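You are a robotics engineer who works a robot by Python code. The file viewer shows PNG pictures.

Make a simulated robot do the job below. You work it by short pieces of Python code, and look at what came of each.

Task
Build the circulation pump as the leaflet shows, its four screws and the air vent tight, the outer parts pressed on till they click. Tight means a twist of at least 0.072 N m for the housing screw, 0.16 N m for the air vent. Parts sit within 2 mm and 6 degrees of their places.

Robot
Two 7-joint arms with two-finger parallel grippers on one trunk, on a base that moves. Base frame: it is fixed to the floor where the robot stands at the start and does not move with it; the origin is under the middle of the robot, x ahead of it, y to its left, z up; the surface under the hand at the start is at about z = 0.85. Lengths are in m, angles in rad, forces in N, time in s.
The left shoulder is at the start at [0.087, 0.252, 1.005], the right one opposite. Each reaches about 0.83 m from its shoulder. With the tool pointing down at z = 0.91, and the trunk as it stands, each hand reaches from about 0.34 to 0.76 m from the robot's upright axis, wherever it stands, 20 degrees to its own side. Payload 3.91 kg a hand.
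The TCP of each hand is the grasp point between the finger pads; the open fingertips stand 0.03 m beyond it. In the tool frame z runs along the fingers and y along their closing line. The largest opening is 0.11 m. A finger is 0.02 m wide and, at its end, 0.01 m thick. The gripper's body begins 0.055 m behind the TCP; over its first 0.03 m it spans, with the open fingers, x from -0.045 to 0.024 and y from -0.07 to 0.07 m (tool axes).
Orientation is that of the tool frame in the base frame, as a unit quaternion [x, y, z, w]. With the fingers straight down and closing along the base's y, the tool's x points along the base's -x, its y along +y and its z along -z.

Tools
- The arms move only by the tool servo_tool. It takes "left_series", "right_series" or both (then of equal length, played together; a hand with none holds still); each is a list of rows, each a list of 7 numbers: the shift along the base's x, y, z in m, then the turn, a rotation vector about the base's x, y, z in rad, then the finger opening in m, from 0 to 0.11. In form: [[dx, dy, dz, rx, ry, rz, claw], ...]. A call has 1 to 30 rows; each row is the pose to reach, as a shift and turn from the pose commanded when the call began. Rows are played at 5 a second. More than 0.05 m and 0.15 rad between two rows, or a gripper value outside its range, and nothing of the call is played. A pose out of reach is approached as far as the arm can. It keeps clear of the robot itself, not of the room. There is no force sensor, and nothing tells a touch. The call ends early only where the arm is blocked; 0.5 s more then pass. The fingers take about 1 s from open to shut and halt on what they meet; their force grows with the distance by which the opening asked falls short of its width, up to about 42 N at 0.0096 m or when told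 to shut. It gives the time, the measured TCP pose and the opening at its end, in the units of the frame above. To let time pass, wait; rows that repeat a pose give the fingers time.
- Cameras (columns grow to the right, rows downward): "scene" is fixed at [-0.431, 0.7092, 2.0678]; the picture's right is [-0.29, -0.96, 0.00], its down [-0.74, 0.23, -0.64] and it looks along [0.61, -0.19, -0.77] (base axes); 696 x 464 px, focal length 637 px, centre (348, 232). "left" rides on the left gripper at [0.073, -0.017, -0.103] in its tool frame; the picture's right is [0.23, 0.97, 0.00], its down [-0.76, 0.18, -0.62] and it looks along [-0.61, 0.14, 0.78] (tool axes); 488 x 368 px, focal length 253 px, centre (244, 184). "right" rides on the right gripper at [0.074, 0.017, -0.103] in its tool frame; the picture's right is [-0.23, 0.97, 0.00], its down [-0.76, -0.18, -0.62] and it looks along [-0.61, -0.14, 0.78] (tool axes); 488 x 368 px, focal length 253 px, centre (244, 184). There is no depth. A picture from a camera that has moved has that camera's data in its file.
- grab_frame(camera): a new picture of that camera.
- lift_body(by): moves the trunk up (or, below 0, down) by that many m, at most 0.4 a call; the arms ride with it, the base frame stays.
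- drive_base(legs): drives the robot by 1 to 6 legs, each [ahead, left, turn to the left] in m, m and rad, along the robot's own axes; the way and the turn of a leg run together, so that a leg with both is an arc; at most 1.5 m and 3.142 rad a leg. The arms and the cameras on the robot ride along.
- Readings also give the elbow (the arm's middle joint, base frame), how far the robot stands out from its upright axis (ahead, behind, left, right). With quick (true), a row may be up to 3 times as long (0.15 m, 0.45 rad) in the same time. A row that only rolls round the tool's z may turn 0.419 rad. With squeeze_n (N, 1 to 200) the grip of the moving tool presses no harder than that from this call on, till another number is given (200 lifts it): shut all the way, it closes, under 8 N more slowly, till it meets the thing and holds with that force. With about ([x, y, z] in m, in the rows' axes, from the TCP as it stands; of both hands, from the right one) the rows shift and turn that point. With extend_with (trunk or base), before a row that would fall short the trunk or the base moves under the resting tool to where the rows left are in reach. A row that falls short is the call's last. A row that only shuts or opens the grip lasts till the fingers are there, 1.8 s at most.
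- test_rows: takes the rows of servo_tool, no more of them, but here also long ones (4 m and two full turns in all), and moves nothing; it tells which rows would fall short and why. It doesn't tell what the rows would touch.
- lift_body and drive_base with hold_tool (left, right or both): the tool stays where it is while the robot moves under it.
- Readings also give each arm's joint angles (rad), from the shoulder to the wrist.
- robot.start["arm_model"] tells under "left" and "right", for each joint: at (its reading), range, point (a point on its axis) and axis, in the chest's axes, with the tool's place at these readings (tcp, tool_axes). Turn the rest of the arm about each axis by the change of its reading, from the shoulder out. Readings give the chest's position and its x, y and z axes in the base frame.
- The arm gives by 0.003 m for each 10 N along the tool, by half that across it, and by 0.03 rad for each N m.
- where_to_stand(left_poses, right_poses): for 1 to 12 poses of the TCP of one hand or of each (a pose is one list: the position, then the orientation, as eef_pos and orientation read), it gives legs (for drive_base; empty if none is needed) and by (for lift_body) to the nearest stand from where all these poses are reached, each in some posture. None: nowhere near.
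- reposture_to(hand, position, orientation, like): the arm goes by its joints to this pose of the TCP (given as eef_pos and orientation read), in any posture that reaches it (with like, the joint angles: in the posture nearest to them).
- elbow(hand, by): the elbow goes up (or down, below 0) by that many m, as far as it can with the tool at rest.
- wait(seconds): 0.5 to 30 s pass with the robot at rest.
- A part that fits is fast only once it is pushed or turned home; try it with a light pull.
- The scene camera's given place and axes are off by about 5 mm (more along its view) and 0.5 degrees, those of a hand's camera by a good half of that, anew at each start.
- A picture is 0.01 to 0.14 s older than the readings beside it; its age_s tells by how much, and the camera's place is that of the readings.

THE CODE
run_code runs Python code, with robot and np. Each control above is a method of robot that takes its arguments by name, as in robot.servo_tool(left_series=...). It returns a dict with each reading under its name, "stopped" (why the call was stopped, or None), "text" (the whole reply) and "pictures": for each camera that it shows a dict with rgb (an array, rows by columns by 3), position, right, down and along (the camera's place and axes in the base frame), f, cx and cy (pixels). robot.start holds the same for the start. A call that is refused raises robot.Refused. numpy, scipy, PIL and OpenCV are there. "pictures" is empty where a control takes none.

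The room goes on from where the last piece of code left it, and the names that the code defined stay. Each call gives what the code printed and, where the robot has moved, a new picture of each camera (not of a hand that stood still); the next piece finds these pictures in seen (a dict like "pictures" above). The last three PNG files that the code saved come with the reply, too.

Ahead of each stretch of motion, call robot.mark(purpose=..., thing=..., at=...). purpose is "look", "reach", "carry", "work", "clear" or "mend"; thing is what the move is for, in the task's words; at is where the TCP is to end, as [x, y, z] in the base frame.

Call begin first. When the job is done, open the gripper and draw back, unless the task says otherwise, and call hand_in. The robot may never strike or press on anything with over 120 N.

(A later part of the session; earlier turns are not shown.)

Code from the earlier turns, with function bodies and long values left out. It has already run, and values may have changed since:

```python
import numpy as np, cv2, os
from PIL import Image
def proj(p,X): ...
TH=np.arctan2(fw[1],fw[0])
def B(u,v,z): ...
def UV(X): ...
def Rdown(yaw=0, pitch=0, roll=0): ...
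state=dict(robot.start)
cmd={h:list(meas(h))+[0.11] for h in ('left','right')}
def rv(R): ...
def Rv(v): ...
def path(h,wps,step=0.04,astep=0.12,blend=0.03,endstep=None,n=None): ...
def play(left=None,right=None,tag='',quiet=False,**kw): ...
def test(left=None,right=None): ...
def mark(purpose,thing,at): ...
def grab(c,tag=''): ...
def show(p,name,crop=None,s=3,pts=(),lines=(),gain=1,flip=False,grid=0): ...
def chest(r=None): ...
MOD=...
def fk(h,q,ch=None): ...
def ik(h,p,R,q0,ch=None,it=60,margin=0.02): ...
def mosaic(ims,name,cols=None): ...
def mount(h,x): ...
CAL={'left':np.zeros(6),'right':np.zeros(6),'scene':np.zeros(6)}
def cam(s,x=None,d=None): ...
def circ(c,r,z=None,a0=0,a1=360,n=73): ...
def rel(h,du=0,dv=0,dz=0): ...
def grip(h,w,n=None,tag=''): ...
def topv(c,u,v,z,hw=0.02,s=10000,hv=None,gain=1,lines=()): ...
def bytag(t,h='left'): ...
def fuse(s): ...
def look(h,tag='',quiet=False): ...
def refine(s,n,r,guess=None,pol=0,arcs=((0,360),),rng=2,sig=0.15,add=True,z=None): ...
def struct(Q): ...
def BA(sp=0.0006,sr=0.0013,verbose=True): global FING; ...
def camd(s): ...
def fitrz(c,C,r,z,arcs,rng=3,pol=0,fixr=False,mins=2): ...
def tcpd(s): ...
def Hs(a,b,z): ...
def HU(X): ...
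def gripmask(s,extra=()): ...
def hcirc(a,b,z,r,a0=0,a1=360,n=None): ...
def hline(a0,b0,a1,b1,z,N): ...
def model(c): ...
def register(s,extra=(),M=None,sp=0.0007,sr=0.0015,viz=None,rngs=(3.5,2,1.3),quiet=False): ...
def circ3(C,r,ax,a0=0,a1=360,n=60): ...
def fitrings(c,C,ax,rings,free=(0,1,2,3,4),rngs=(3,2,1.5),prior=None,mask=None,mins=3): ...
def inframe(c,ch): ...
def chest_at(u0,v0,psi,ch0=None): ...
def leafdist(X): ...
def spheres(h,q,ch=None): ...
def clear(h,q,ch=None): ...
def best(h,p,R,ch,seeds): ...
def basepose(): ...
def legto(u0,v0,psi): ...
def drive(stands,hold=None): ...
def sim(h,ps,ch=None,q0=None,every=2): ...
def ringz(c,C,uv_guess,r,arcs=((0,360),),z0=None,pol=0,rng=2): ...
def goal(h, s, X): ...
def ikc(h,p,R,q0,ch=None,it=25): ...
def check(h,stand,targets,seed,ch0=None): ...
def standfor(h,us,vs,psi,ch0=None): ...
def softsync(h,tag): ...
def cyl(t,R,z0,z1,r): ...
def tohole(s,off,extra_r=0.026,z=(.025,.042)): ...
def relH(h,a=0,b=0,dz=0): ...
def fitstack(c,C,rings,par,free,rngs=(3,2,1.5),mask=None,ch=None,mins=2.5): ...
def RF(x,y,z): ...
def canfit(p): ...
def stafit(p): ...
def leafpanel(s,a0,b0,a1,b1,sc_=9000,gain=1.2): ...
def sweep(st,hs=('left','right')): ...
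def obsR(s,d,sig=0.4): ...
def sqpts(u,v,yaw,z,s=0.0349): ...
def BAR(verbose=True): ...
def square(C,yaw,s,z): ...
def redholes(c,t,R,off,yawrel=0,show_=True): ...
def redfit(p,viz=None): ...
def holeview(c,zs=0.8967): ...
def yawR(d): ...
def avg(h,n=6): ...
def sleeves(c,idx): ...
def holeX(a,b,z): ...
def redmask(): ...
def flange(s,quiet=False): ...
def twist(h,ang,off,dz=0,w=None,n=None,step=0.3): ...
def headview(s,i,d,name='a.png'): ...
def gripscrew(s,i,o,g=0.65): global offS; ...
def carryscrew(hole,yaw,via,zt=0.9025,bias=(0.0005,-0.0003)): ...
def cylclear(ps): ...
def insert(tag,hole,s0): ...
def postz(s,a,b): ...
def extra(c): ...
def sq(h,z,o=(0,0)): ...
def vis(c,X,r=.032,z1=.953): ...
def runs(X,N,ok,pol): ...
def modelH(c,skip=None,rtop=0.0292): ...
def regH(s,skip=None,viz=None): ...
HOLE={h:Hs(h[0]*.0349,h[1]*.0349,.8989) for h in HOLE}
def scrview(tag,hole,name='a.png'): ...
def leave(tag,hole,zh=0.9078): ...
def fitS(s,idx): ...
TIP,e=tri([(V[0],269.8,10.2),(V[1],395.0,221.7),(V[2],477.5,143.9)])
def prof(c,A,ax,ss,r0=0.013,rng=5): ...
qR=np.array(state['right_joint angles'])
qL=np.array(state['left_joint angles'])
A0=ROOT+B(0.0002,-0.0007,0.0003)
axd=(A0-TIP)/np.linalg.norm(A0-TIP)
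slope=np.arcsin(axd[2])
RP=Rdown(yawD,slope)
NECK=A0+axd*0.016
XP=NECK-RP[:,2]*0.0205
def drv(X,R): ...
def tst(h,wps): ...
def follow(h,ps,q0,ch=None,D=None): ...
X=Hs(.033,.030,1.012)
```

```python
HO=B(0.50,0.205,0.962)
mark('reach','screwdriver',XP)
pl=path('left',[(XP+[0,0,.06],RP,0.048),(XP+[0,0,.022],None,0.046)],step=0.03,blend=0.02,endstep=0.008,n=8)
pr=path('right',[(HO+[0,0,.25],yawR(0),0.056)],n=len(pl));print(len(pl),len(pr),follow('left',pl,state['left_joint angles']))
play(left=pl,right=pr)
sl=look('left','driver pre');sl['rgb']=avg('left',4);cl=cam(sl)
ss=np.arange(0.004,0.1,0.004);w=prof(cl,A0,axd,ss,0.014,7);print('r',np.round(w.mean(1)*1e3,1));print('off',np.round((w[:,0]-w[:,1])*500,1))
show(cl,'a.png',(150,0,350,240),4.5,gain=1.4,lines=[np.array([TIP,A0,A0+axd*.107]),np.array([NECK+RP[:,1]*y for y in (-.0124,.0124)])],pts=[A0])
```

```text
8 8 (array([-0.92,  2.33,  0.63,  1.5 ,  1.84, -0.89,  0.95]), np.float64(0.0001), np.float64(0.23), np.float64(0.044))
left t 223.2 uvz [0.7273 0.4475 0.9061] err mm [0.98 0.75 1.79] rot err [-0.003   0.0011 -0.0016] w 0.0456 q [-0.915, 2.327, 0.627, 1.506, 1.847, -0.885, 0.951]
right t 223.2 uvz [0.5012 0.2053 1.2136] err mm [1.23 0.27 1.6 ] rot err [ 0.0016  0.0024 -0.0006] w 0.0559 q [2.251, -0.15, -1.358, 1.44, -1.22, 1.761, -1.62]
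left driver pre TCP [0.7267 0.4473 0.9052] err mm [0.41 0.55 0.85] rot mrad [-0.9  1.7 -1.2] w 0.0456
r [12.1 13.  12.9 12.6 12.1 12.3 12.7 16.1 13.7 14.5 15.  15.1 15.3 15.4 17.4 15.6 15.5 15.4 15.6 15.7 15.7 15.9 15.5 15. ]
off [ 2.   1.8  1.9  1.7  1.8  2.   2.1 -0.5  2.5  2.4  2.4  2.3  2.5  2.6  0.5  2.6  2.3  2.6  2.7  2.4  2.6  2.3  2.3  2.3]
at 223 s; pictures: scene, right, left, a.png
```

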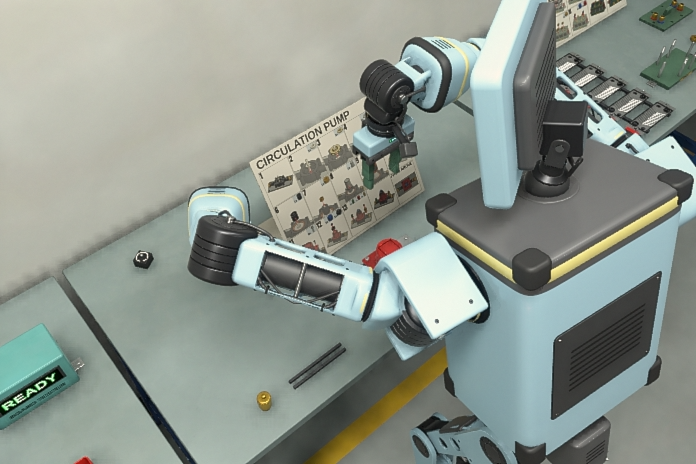

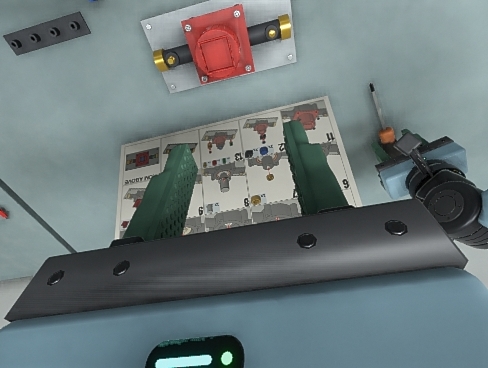

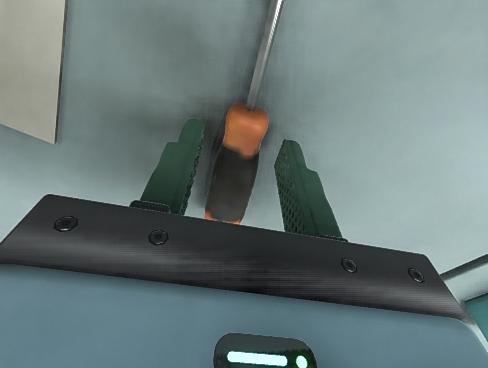

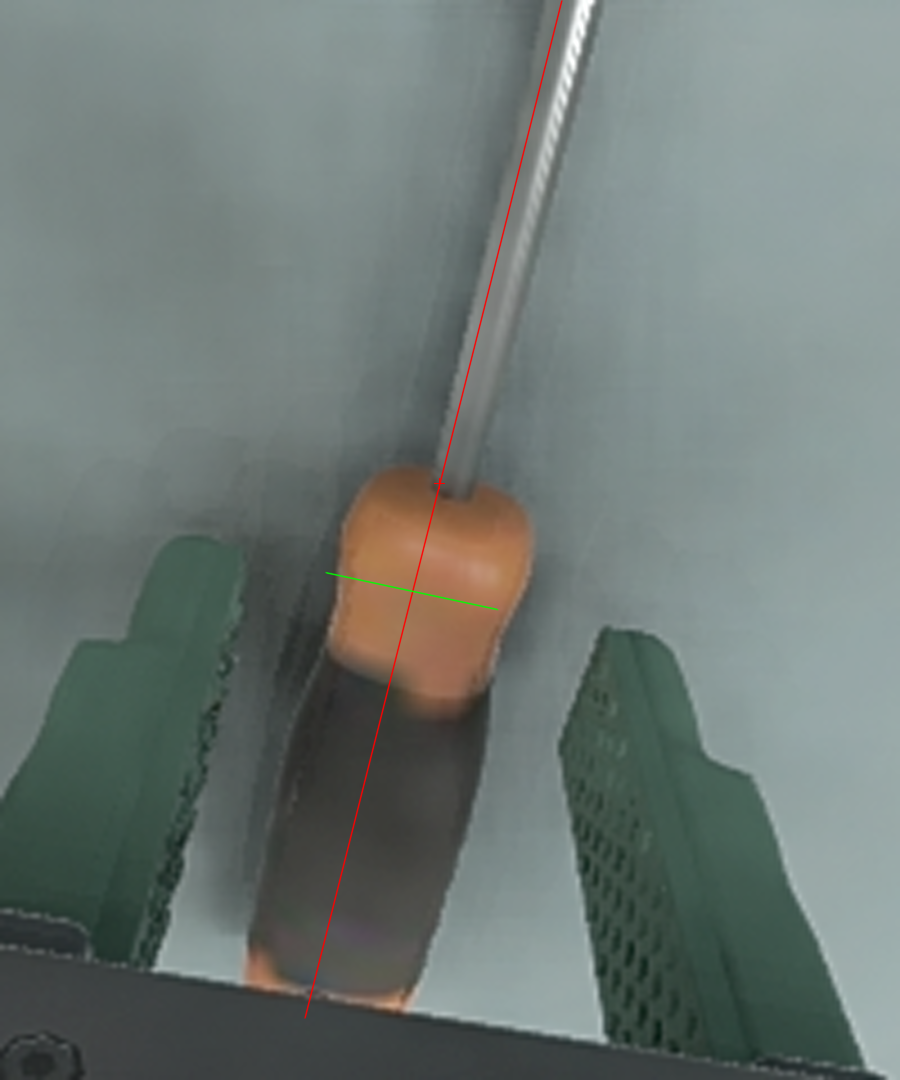

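```python
A0=A0+RP[:,1]*0.0019;TIPD=TIP+RP[:,1]*0.0012;axd=(A0-TIPD)/np.linalg.norm(A0-TIPD);yawD=np.arctan2(axd[1],axd[0]);RP=Rdown(yawD,slope)
NECK=A0+axd*0.019;XP=NECK-RP[:,2]*0.0205;X=goal('left',sl,XP)
play(left=path('left',[(X,RP,0.040)],step=0.012,endstep=0.004))
grip('left',0.0,40)
sl=look('left','driver gripped');sl['rgb']=avg('left',4);cl=cam(sl);XPcmd=[np.copy(x) for x in cmd['left']]
w=prof(cl,A0,axd,np.arange(-0.07,-0.005,0.008),0.003,5);print('r',np.round(w.mean(1)*1e3,1));print('off',np.round((w[:,0]-w[:,1])*500,1))
show(cl,'a.png',(150,0,350,240),4.5,gain=1.4,lines=[np.array([TIPD,A0,A0+axd*.107])],pts=[A0]);print('root in tool',sl['_R'].T@(A0-sl['_t']))
```

```text
left t 224.4 uvz [0.7277 0.4478 0.8816] err mm [-0.55 -1.21 -0.07] rot err [ 0.0012  0.0004 -0.0001] w 0.0407 q [-0.976, 2.346, 0.628, 1.468, 1.845, -0.843, 0.953]
left t 225.2 uvz [0.7276 0.4478 0.8816] err mm [-0.64 -1.17 -0.07] rot err [ 0.0012  0.0004 -0.0001] w 0.0266 q [-0.976, 2.346, 0.628, 1.468, 1.845, -0.843, 0.953]
left driver gripped TCP [0.7275 0.4473 0.881 ] err mm [-0.69 -1.69 -0.69] rot mrad [ 0.3  0.1 -0.1] w 0.0266
r [nan nan 1.3 1.3 2.9 4.4 3.1 3.  3.1]
off [ nan  nan -0.3 -0.3 -2.  -0.5 -1.9 -2.  -1.9]
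root in tool [0.0172 0.0018 0.0191]
at 225 s; pictures: scene, left, a.png
```

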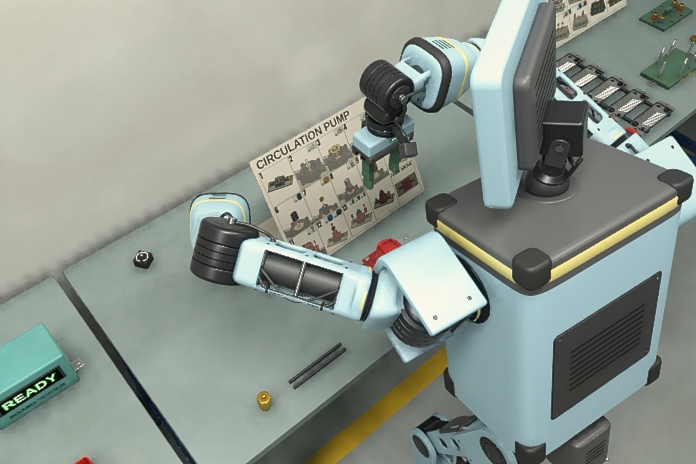

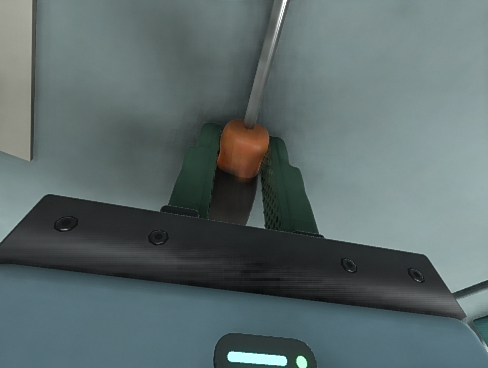

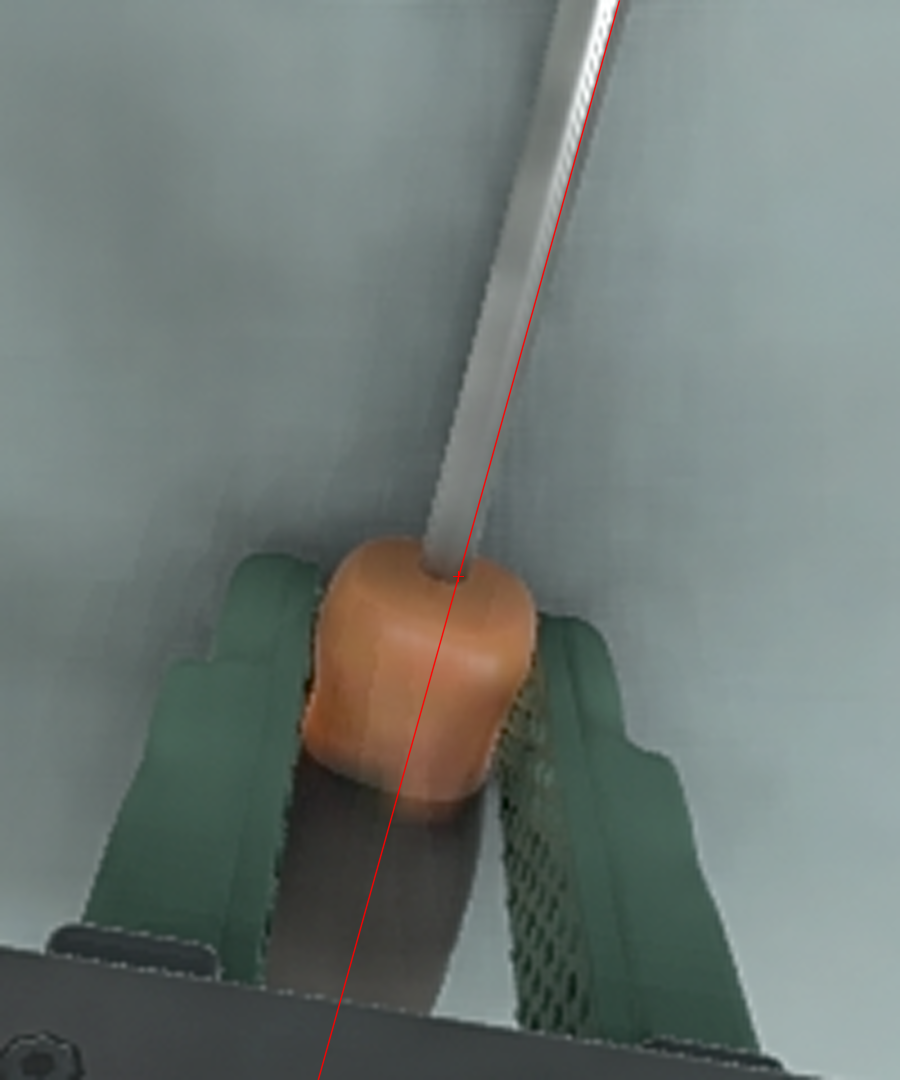

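```python
offT=np.array([0.1205,0,0.019]);HO=B(0.508,0.220,0.947)
def drv(X,R): return np.array([X+R@[x,0,0.019] for x in (0.1205,0.06,0,-0.045,-0.0885)])
RL=Rdown(TH-np.pi/2,np.pi/2);XL=HO-RL@offT
p=cmd['left'][0]
pl=path('left',[(p+[0,0,.08],None,None),(B(0.60,0.42,1.05),Rv(rv(RL@RP.T)*0.62)@RP,None),(XL,RL,None)],astep=0.135,blend=0.04,endstep=0.008)
q=np.array(state['left_joint angles'])
for i,(X,R,w) in enumerate(pl):
    q,e=ik('left',X,R,q);D=drv(X,R)
    if i%2==0 or i>len(pl)-4: print(np.round(UV(X),3),round(e,4),np.round(q,2),'clr',round(clear('left',q)[0],3),'drv',round(leafdist(D).min()-.016,3),'tip',np.round(UV(D[0]),3),'end',np.round(UV(D[-1]),3),'el',np.round(UV(fk('left',q)[2][3]),2))
r=test(left=pl)
print(tst('right',[(HO+[0,0,.26],yawR(0)),(HO+[0,0,.165],yawR(0))]))
```

```text
[0.728 0.449 0.899] 0.0 [-0.93  2.34  0.63  1.49  1.85 -0.88  0.95] clr 0.052 drv 0.066 tip [0.615 0.414 0.871] end [0.814 0.475 0.886] el [0.49 0.56 1.27]
[0.723 0.448 0.959] 0.0 [-0.77  2.26  0.63  1.59  1.85 -0.95  0.93] clr 0.043 drv 0.081 tip [0.61  0.416 0.929] end [0.81  0.471 0.949] el [0.47 0.58 1.3 ]
[0.701 0.443 0.98 ] 0.0 [-0.66  2.09  0.61  1.79  1.72 -0.84  0.86] clr 0.056 drv 0.086 tip [0.589 0.425 0.936] end [0.791 0.452 0.981] el [0.43 0.63 1.29]
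[0.677 0.438 0.997] 0.0 [-0.57  1.89  0.61  1.95  1.64 -0.75  0.69] clr 0.077 drv 0.082 tip [0.571 0.432 0.937] end [0.767 0.432 1.011] el [0.38 0.67 1.27]
[0.654 0.432 1.013] 0.0 [-0.51  1.68  0.62  2.05  1.66 -0.7   0.42] clr 0.08 drv 0.064 tip [0.558 0.436 0.937] end [0.737 0.414 1.043] el [0.33 0.69 1.23]
[0.63  0.427 1.029] 0.0 [-0.48  1.49  0.65  2.11  1.82 -0.68  0.03] clr 0.091 drv 0.063 tip [0.549 0.436 0.939] end [0.704 0.4   1.074] el [0.29 0.7  1.19]
[0.606 0.42  1.045] 0.0 [-0.43  1.34  0.63  2.13  2.05 -0.71 -0.39] clr 0.108 drv 0.089 tip [0.542 0.43  0.942] end [0.667 0.388 1.104] el [0.25 0.7  1.15]
[0.579 0.379 1.054] 0.0 [-0.32  1.28  0.48  2.19  2.24 -0.67 -0.72] clr 0.116 drv 0.118 tip [0.533 0.386 0.941] end [0.624 0.345 1.125] el [0.25 0.7  1.13]
[0.551 0.324 1.059] 0.0 [-0.08  1.24  0.17  2.25  2.38 -0.63 -1.03] clr 0.137 drv 0.116 tip [0.524 0.323 0.94 ] end [0.579 0.293 1.14 ] el [0.26 0.69 1.1 ]
[0.524 0.27  1.065] 0.0 [ 0.18  1.1  -0.11  2.28  2.36 -0.68 -1.2 ] clr 0.137 drv 0.126 tip [0.514 0.258 0.943] end [0.533 0.245 1.151] el [0.28 0.67 1.05]
[0.516 0.254 1.066] 0.0 [ 0.24  1.04 -0.17  2.28  2.34 -0.71 -1.24] clr 0.141 drv 0.129 tip [0.511 0.239 0.945] end [0.52  0.232 1.154] el [0.28 0.65 1.04]
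[0.511 0.244 1.067] 0.0 [ 0.27  1.01 -0.2   2.28  2.32 -0.73 -1.26] clr 0.144 drv 0.132 tip [0.509 0.227 0.946] end [0.513 0.224 1.155] el [0.29 0.65 1.03]
[0.508 0.239 1.068] 0.0001 [ 0.29  0.99 -0.22  2.28  2.32 -0.73 -1.27] clr 0.145 drv 0.133 tip [0.508 0.22  0.947] end [0.508 0.22  1.156] el [0.29 0.64 1.02]
every row is in reach
every row is in reach
at 225 s; pictures: scene
```

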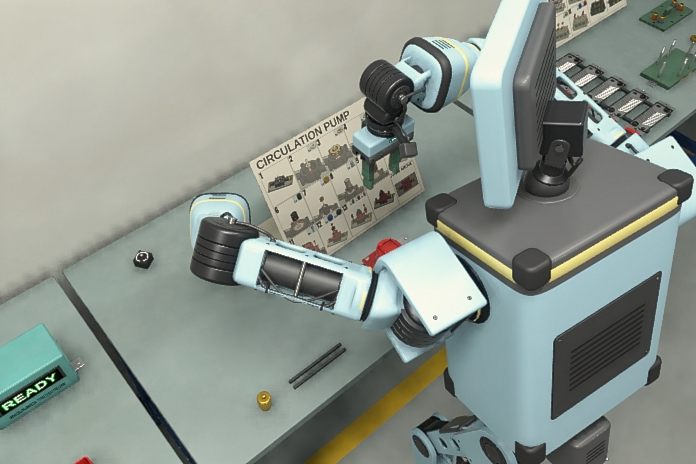

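```python
mark('carry','screwdriver',XL);PLH=pl
play(left=pl,right=[(cmd['right'][0]+(HO+[0,0,.26]-cmd['right'][0])*min(1,max(0,(i-14)/6)),cmd['right'][1],0.056) for i in range(len(pl))])
sl=look('left','driver up');sl['rgb']=avg('left',4);cl=cam(sl);sr=look('right','driver up');sr['rgb']=avg('right',4);cr=cam(sr)
T0=sl['_t']+sl['_R']@offT;a0=-sl['_R'][:,0]
L=[np.array([T0,T0+a0*.102,T0+a0*.209])]
show(cl,'a.png',None,2.5,lines=L,pts=[T0+a0*.102]);show(cr,'b.png',(150,0,350,240),4.5,lines=L,pts=[T0,T0+a0*.102,T0+a0*.209])
```

```text
left t 230.0 uvz [0.5092 0.2392 1.0668] err mm [ 1.19  0.16 -0.7 ] rot err [-0.     -0.      0.0044] w 0.0261 q [0.262, 0.946, -0.178, 2.278, 2.267, -0.768, -1.229]
right t 230.0 uvz [0.5089 0.2203 1.2065] err mm [ 0.92  0.34 -0.5 ] rot err [-0.0004  0.002  -0.0006] w 0.0559 q [2.241, -0.194, -1.374, 1.381, -1.237, 1.752, -1.644]
left driver up TCP [0.5092 0.2388 1.0669] err mm [ 1.24 -0.2  -0.61] rot mrad [-0.9 -0.4  5.6] w 0.0261
right driver up TCP [0.5086 0.2206 1.2062] err mm [ 0.61  0.58 -0.8 ] rot mrad [ 0.2  3.1 -0.1] w 0.0559
at 230 s; pictures: scene, right, left, a.png, b.png
```

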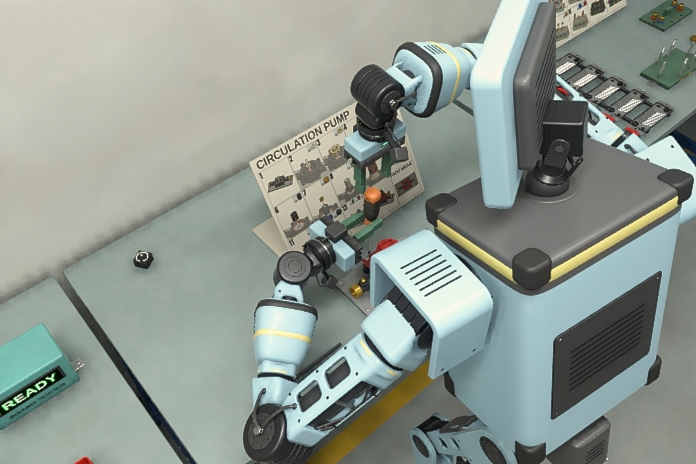

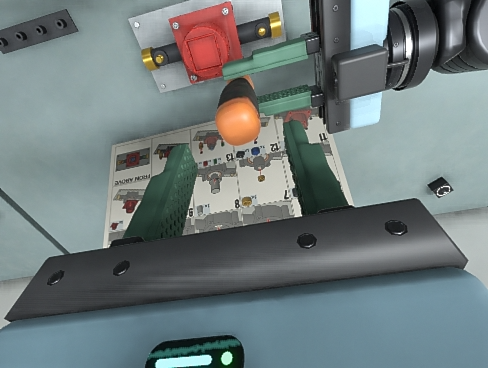

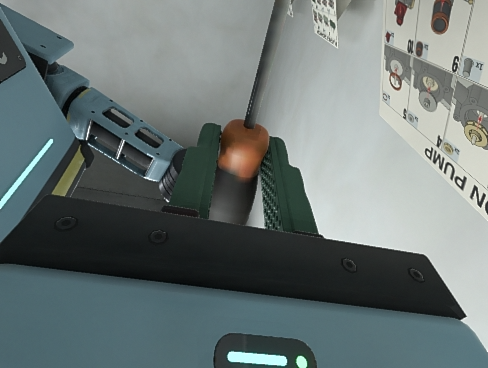

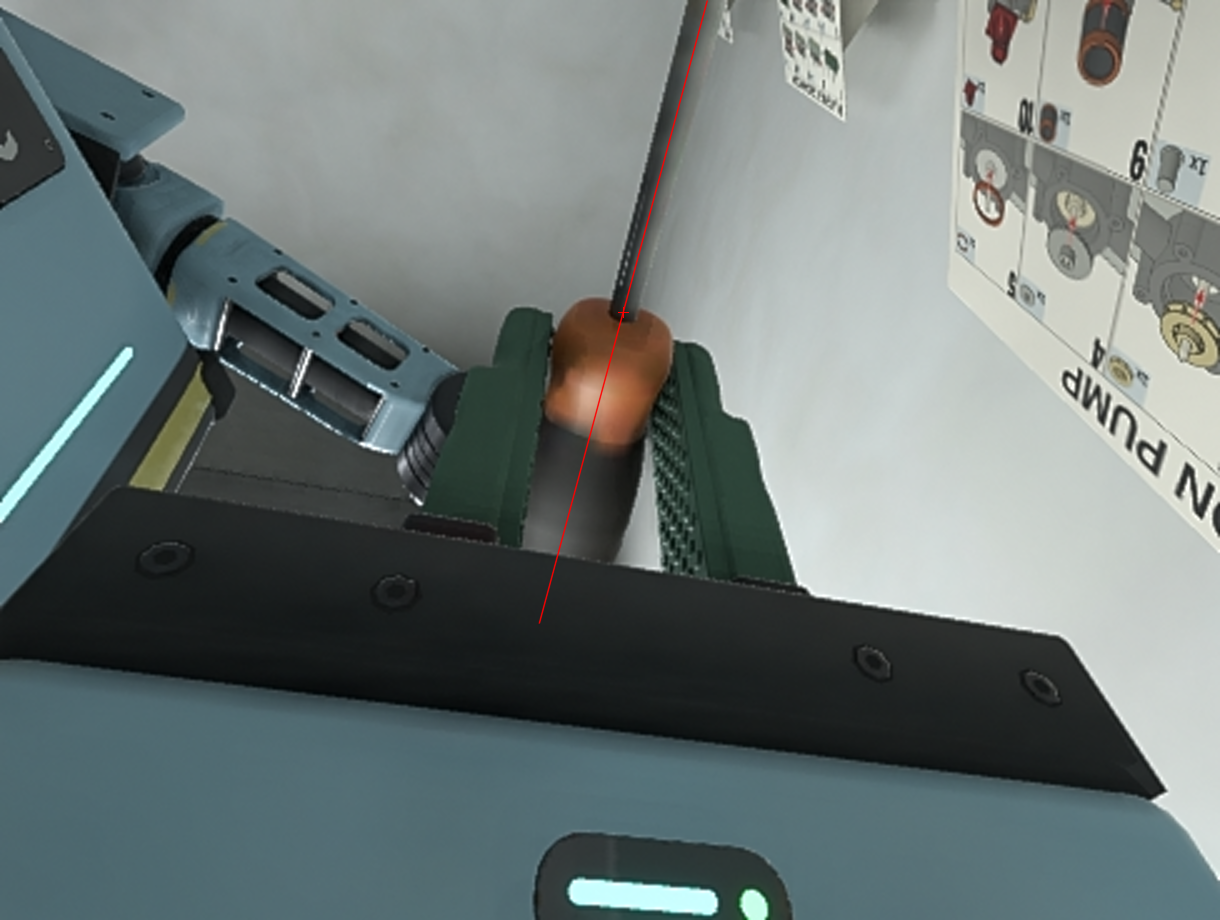

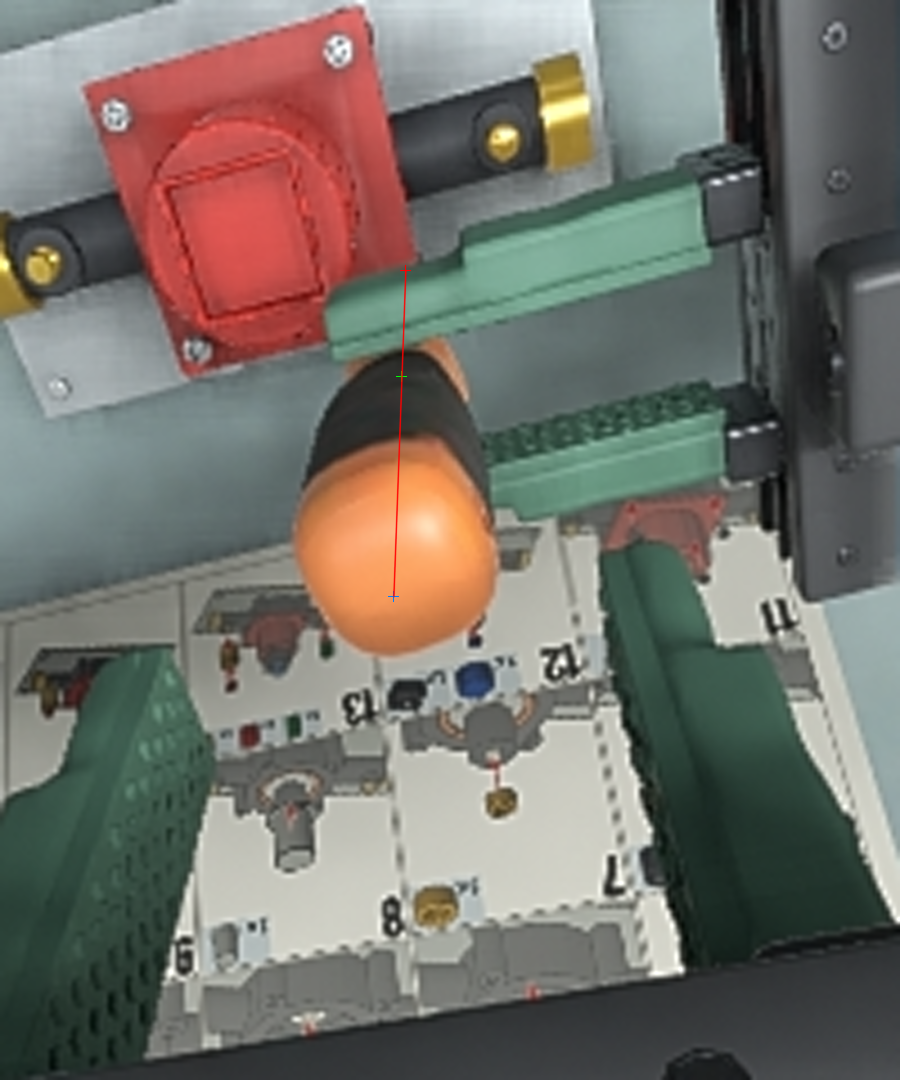

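```python
Xc=T0+a0*(.102+.092);u_,v_,z_=UV(Xc)
a=topv(cr,u_,v_,z_,0.028,14000,gain=1.5,lines=[circ(Xc,.0155)])
# neck outline in the left camera, before and after the swing
b=show(cam(bytag('driver gripped')),None,(205,105,285,225),6.5,gain=1.8);c2=show(cl,None,(205,105,285,225),6.5,gain=1.8)
mosaic([a,b,c2],'a.png')
s_=grab('scene','driver up');s_['rgb']=avg('scene',4);uv=proj(cam(s_),Xc);show(cam(s_),'b.png',(uv[0]-40,uv[1]-40,uv[0]+40,uv[1]+75),9,gain=1.3,lines=L)
print(np.round(prof(cr,T0+a0*.102,a0,np.arange(.04,.1,.005),.0155,7)*1e3,1).T)
```

```text
[[ 9.3 10.1 11.2 12.3 13.3 16.1 14.9 16.4 16.2 15.8 16.2 16.1]
 [16.  15.8 16.1 16.  16.3 15.3 16.  15.8 16.1 16.6 16.2 15. ]]
at 230 s; pictures: b.png
```

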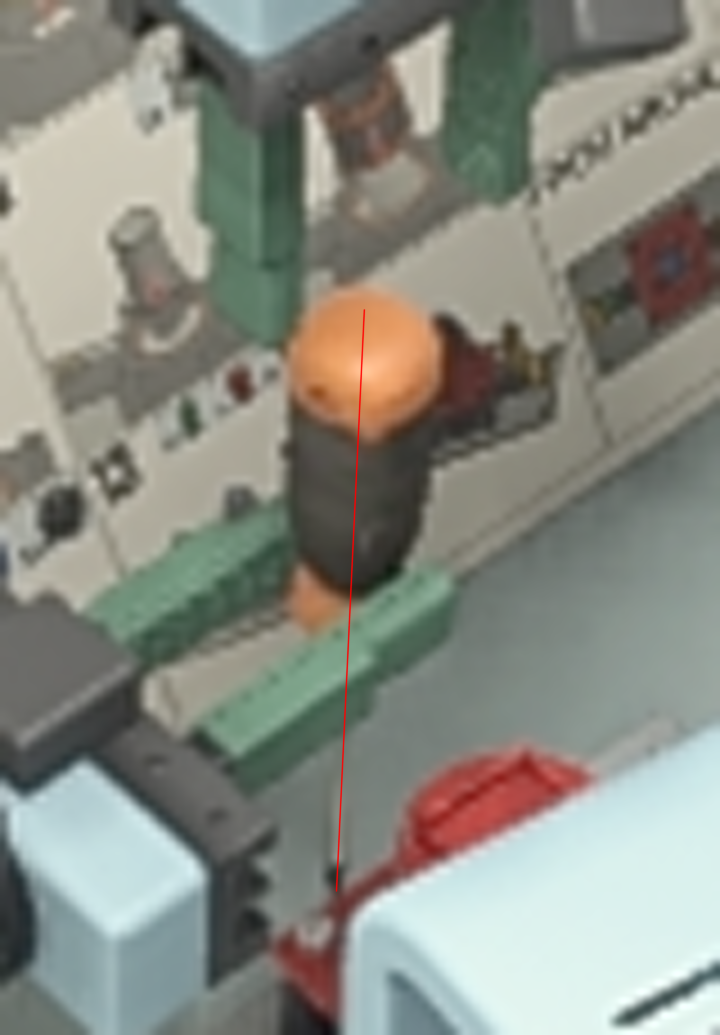

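View a.png

```text
The path a.png is not an absolute path, it should start with `/`. Maybe you meant /a.png?
```

```python
a=topv(cr,u_,v_,z_,0.028,14000,gain=1.5,lines=[circ(Xc,.0155)])
mosaic([a,b,c2],'c.png')
```

```text
at 230 s; pictures: none, as the robot has not moved
```

```python
Image.fromarray(a).save('a.png');mosaic([b,c2],'b.png')
```

```text
at 230 s; pictures: a.png, b.png
```

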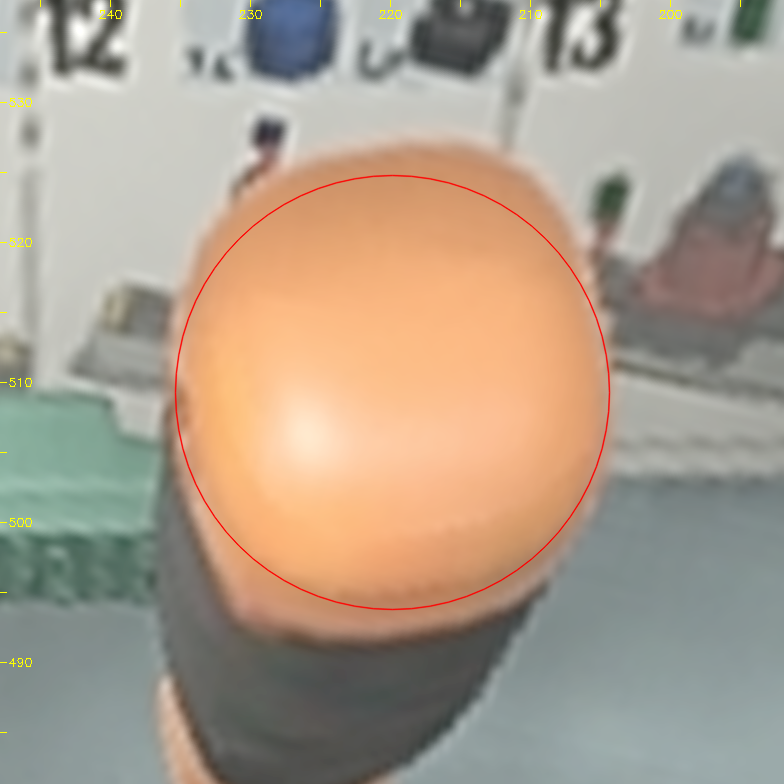

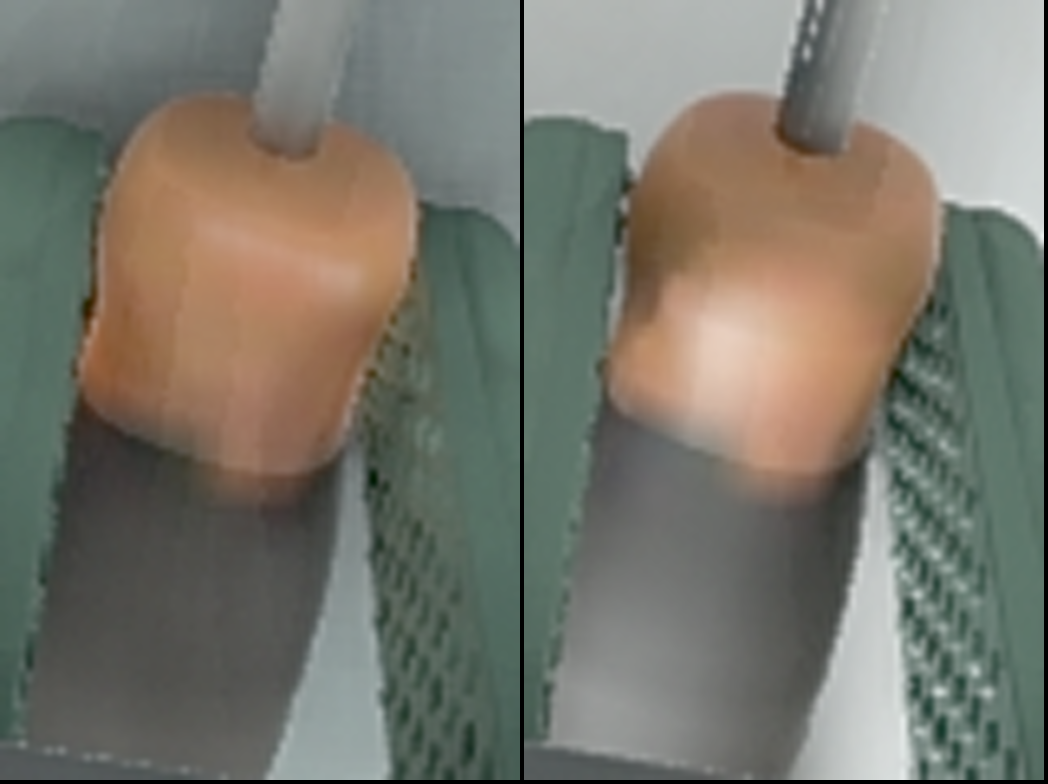

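```python
Rg=Rdown(TH+np.radians(17));XG=np.r_[(T0+a0*.173)[:2],T0[2]+0.173];mark('reach','screwdriver',XG)
X=XG-B(0.0006,0.0002,0)
play(right=path('right',[(X+[0,0,.06],Rg,0.052),(X,None,0.044)],step=0.025,blend=0.02,endstep=0.006))
sl=look('left','ho');sr=look('right','ho');sr['rgb']=avg('right',4);cr=cam(sr);T0=sl['_t']+sl['_R']@offT;a0=-sl['_R'][:,0]
print('tip in right tool',np.round(sr['_R'].T@(T0-sr['_t'])*1e3,1),'handle',np.round(sr['_R'].T@(T0+a0*.173-sr['_t'])*1e3,1))
w=prof(cr,T0+a0*.102,a0,np.arange(.04,.1,.005),.0155,7);print(np.round(w*1e3,1).T)
show(cr,'a.png',(150,20,350,240),4.5,gain=1.5,lines=[np.array([T0,T0+a0*.102,T0+a0*.209])],pts=[T0,T0+a0*.102])
```

```text
right t 232.1 uvz [0.5079 0.2206 1.1184] err mm [-0.8   0.92 -1.01] rot err [-0.0014  0.0037 -0.0004] w 0.0444 q [2.096, -0.178, -1.484, 1.503, -1.358, 1.632, -1.897]
left ho TCP [0.5092 0.2391 1.067 ] err mm [ 1.16  0.08 -0.53] rot mrad [-1.1  0.7  6.4] w 0.0261
right ho TCP [0.5078 0.221  1.1186] err mm [-0.95  1.35 -0.76] rot mrad [0.8 3.4 0.5] w 0.0444
tip in right tool [ -1.6  -1.7 172.1] handle [-1.2 -1.3 -0.9]
[[14.8 15.1 14.8 15.  14.8 14.9 14.9 14.8 14.6 14.5 14.3 18.1]
 [15.8 15.9 15.8 17.2 16.5 16.1 14.8 16.2 16.5 16.4 16.2 15.2]]
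at 232 s; pictures: scene, right, left, a.png
```

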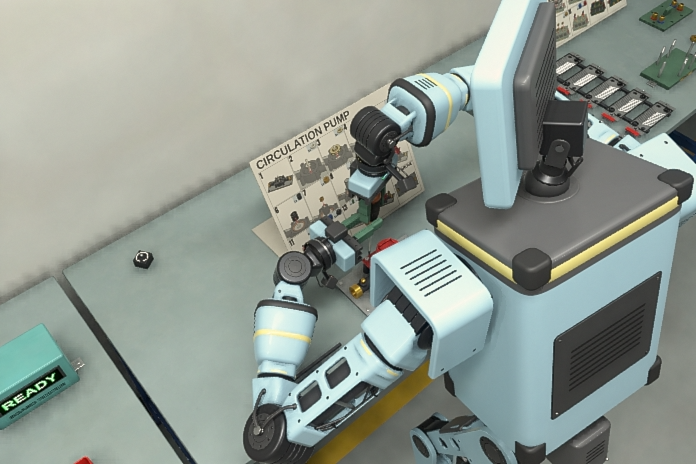

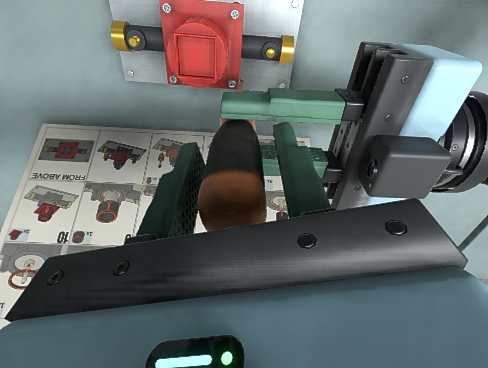

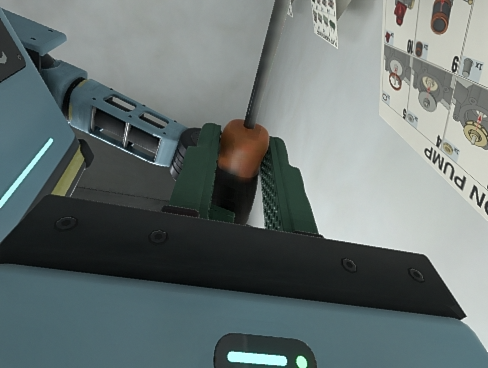

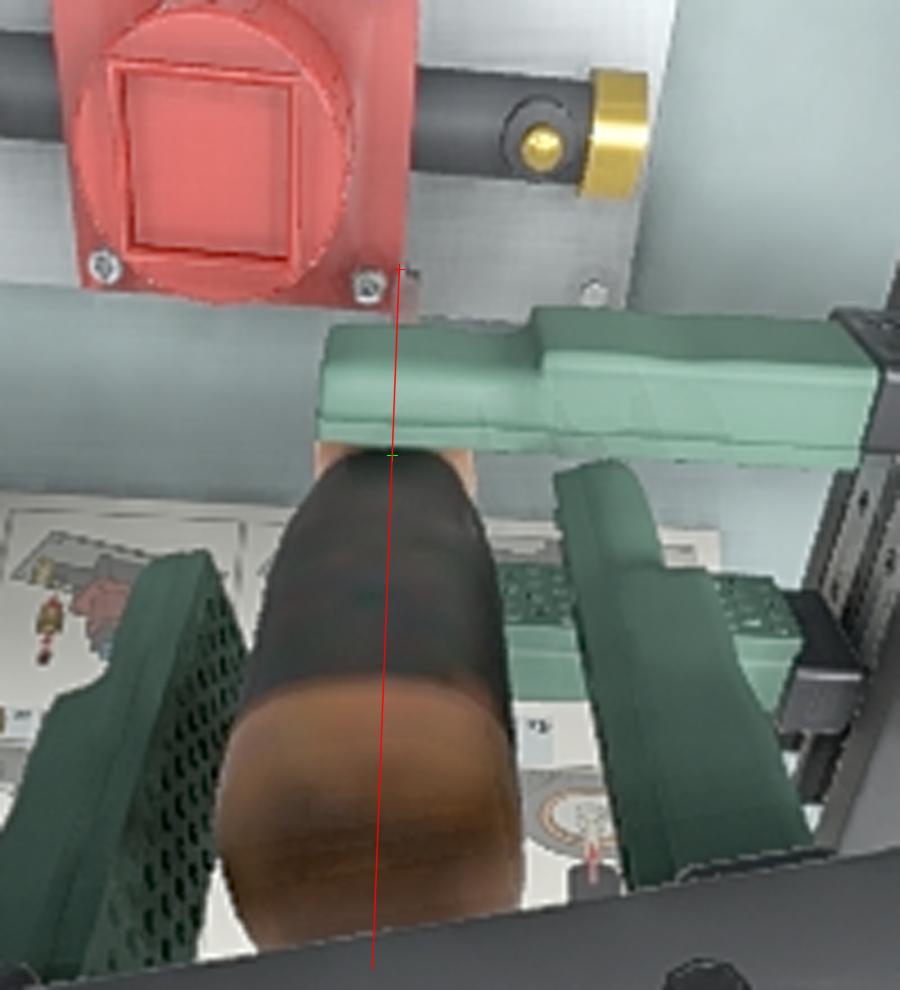

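```python
X=cmd['right'][0]+sr['_R']@[-0.0009,-0.0015,0]
play(right=[(X,Rg,0.040),(X,Rg,0.040)],quiet=True);grip('right',0.0,20)
sl=look('left','ho2');sr=look('right','ho2');sr['rgb']=avg('right',4);cr=cam(sr);T0=sl['_t']+sl['_R']@offT;a0=-sl['_R'][:,0]
print('tip in right tool',np.round(sr['_R'].T@(T0-sr['_t'])*1e3,1),'handle',np.round(sr['_R'].T@(T0+a0*.173-sr['_t'])*1e3,1))
HOcmd={h:[np.copy(x) for x in cmd[h]] for h in cmd}
show(cr,'a.png',(190,40,290,240),5,gain=1.5,lines=[np.array([sr['_t']+sr['_R']@[0,0,z] for z in (.172,.07,-.036)])])
```

```text
right t 234.1 uvz [0.5103 0.2198 1.119 ] err mm [ 0.31  1.35 -0.4 ] rot err [ 0.003   0.0033 -0.0022] w 0.0294 q [2.096, -0.175, -1.484, 1.497, -1.36, 1.632, -1.902]
left ho2 TCP [0.5096 0.2374 1.067 ] err mm [ 1.57 -1.57 -0.46] rot mrad [0.8 0.5 3.1] w 0.0261
right ho2 TCP [0.5102 0.2201 1.1192] err mm [ 0.15  1.61 -0.25] rot mrad [ 2.5  3.  -2.5] w 0.0294
tip in right tool [  0.7  -1.9 172.6] handle [ 1.  -1.5 -0.4]
at 234 s; pictures: scene, right, left, a.png
```

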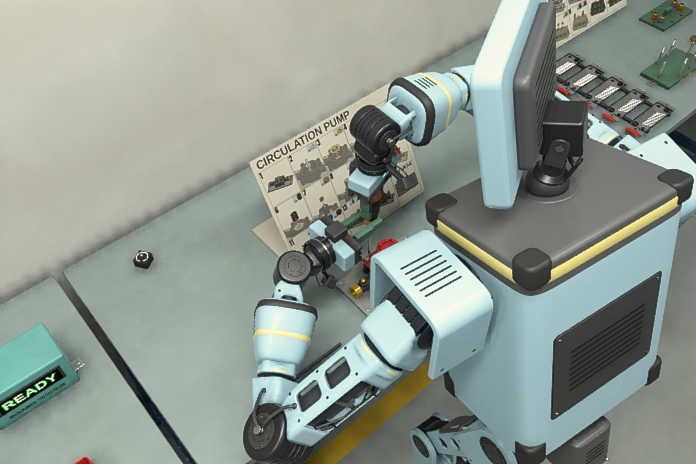

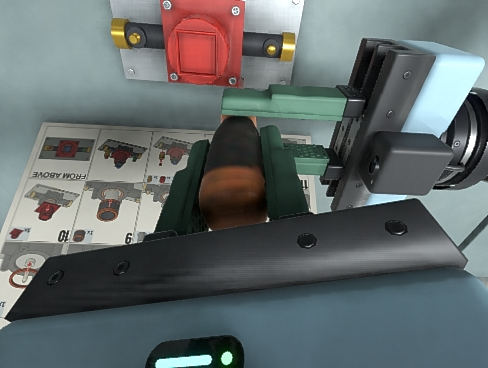

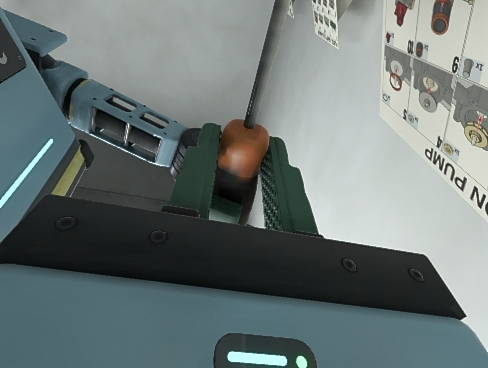

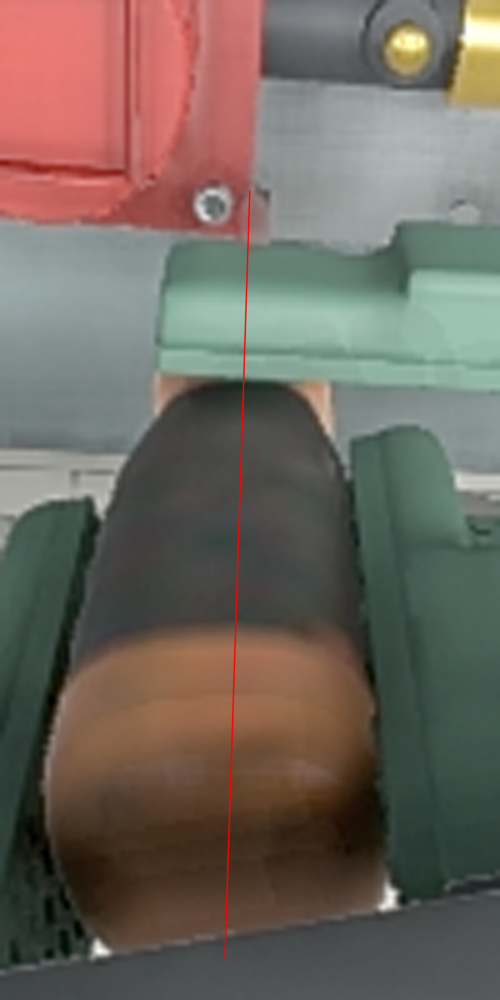

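```python
oL,CL_=mount('left',CAL['left']);qL=np.array(state['left_joint angles'])
def lookpose(R,P,px,D):
    d=CL_@np.array([(px[0]-244)/253,(px[1]-184)/253,1.]);d/=np.linalg.norm(d);return P-R@(oL+d*D)
for yw,pt,D,px in ((-105,38,.25,(250,70)),(-100,45,.24,(250,50)),(-100,50,.24,(200,40)),(-90,45,.23,(160,50)),(-90,55,.24,(160,40))):
    Rv_=Rdown(TH+np.radians(yw),np.radians(pt));Xv=lookpose(Rv_,B(0.49,0.19,0.915),px,D)
    ps=path('left',[(cmd['left'][0]+B(0,0.05,0),None,0.05),(Xv,Rv_,0.05)],blend=0.02)
    r=follow('left',ps,qL);print(yw,pt,'TCP',np.round(UV(Xv),3),'tips',np.round(UV(Xv+Rv_[:,2]*.03),3),'cam',np.round(UV(Xv+Rv_@oL),3),*r,np.round(UV(fk('left',r[0])[2][3]),2))
```

```text
-105 38 TCP [0.506 0.262 1.034] tips [0.501 0.244 1.011] cam [0.522 0.384 1.069] [ 0.98  1.05 -0.62  2.31  1.73 -1.38 -0.63] 0.0001 0.2 0.145 [0.4  0.63 1.09]
-100 45 TCP [0.503 0.26  1.032] tips [0.5   0.239 1.011] cam [0.509 0.386 1.052] [ 0.86  1.12 -0.56  2.34  1.76 -1.21 -0.64] 0.0001 0.18 0.145 [0.37 0.65 1.09]
-100 50 TCP [0.546 0.263 1.023] tips [0.542 0.24  1.003] cam [0.552 0.39  1.032] [ 0.86  1.06 -0.57  2.16  1.84 -1.2  -0.81] 0.0 0.25 0.106 [0.38 0.64 1.07]
-90 45 TCP [0.56  0.257 1.01 ] tips [0.56  0.236 0.988] cam [0.544 0.382 1.029] [ 0.9   1.06 -0.64  2.2   1.64 -1.14 -0.57] 0.0001 0.25 0.097 [0.38 0.64 1.08]
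-90 55 TCP [0.563 0.279 1.006] tips [0.563 0.254 0.989] cam [0.547 0.405 1.004] [ 0.69  1.14 -0.5   2.15  1.85 -1.   -0.83] 0.0 0.25 0.088 [0.35 0.66 1.08]
at 234 s; pictures: none, as the robot has not moved
```

```python
Rv_=Rdown(TH+np.radians(-97),np.radians(52));Xv=lookpose(Rv_,B(0.49,0.19,0.915),(225,42),0.295);print(UV(Xv),UV(Xv+Rv_[:,2]*.03))
mark('clear','screwdriver',Xv)
grip('left',0.046)
ps=path('left',[(cmd['left'][0]+B(0,0.05,0),None,None),(Xv,Rv_,None)],blend=0.025,step=0.035);print(follow('left',ps,qL))
play(left=ps)
sl=look('left','view');sl['rgb']=avg('left',6);sr=look('right','driver held');sr['rgb']=avg('right',6)
t,R=register(sr,extra=redmask()+[cyl(sr['_t'],sr['_R'],-.04,.07,.017),cyl(sr['_t'],sr['_R'],.07,.173,.004)]);tl,Rl=register(sl,extra=redmask())
T=t+R@[0,0,.1726]
for c_,nm in ((camd(sl),'a.png'),(camd(sr),'b.png')):
    uv=proj(c_,T);show(c_,nm,(uv[0]-70,uv[1]-55,uv[0]+70,uv[1]+55),9,gain=1.5,pts=[T],grid=10)
```

```text
[0.53   0.3197 1.0491] [0.5271 0.2962 1.0307]
left t 234.7 uvz [0.5094 0.2391 1.0668] err mm [ 1.38  0.08 -0.7 ] rot err [-0.     -0.      0.0044] w 0.0465 q [0.264, 0.946, -0.178, 2.276, 2.267, -0.771, -1.227]
(array([ 0.6 ,  1.29, -0.31,  2.21,  2.05, -1.13, -0.94]), np.float64(0.0001), np.float64(0.25), np.float64(0.137))
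left t 236.8 uvz [0.5306 0.322  1.0503] err mm [0.65 2.29 1.17] rot err [-0.0058 -0.0032  0.0063] w 0.0465 q [0.564, 1.297, -0.26, 2.218, 2.061, -1.127, -0.941]
left view TCP [0.5304 0.3216 1.05  ] err mm [0.44 1.9  0.91] rot mrad [-5.8 -1.4  5.7] w 0.0465
right driver held TCP [0.51   0.2201 1.1192] err mm [ 0.02  1.6  -0.25] rot mrad [-0.4  1.4  1.6] w 0.0294
reg driver held d [ 0.47 -0.87  0.59] [-1.39 -0.58  0.38] sd [0.37 0.37 0.33] inl 96 / 116 med 0.15 TCP H [  20.28   43.32 1119.74] tilt [ -1.6   1.1 298.6]
reg view d [ 0.89 -0.01  0.09] [-0.1  -0.81  0.91] sd [0.46 0.66 0.7 ] inl 23 / 39 med 0.17 TCP H [  39.93  145.95 1050.13] tilt [ -762.4  -683.  -1557. ]
at 237 s; pictures: scene, left, a.png, b.png
```

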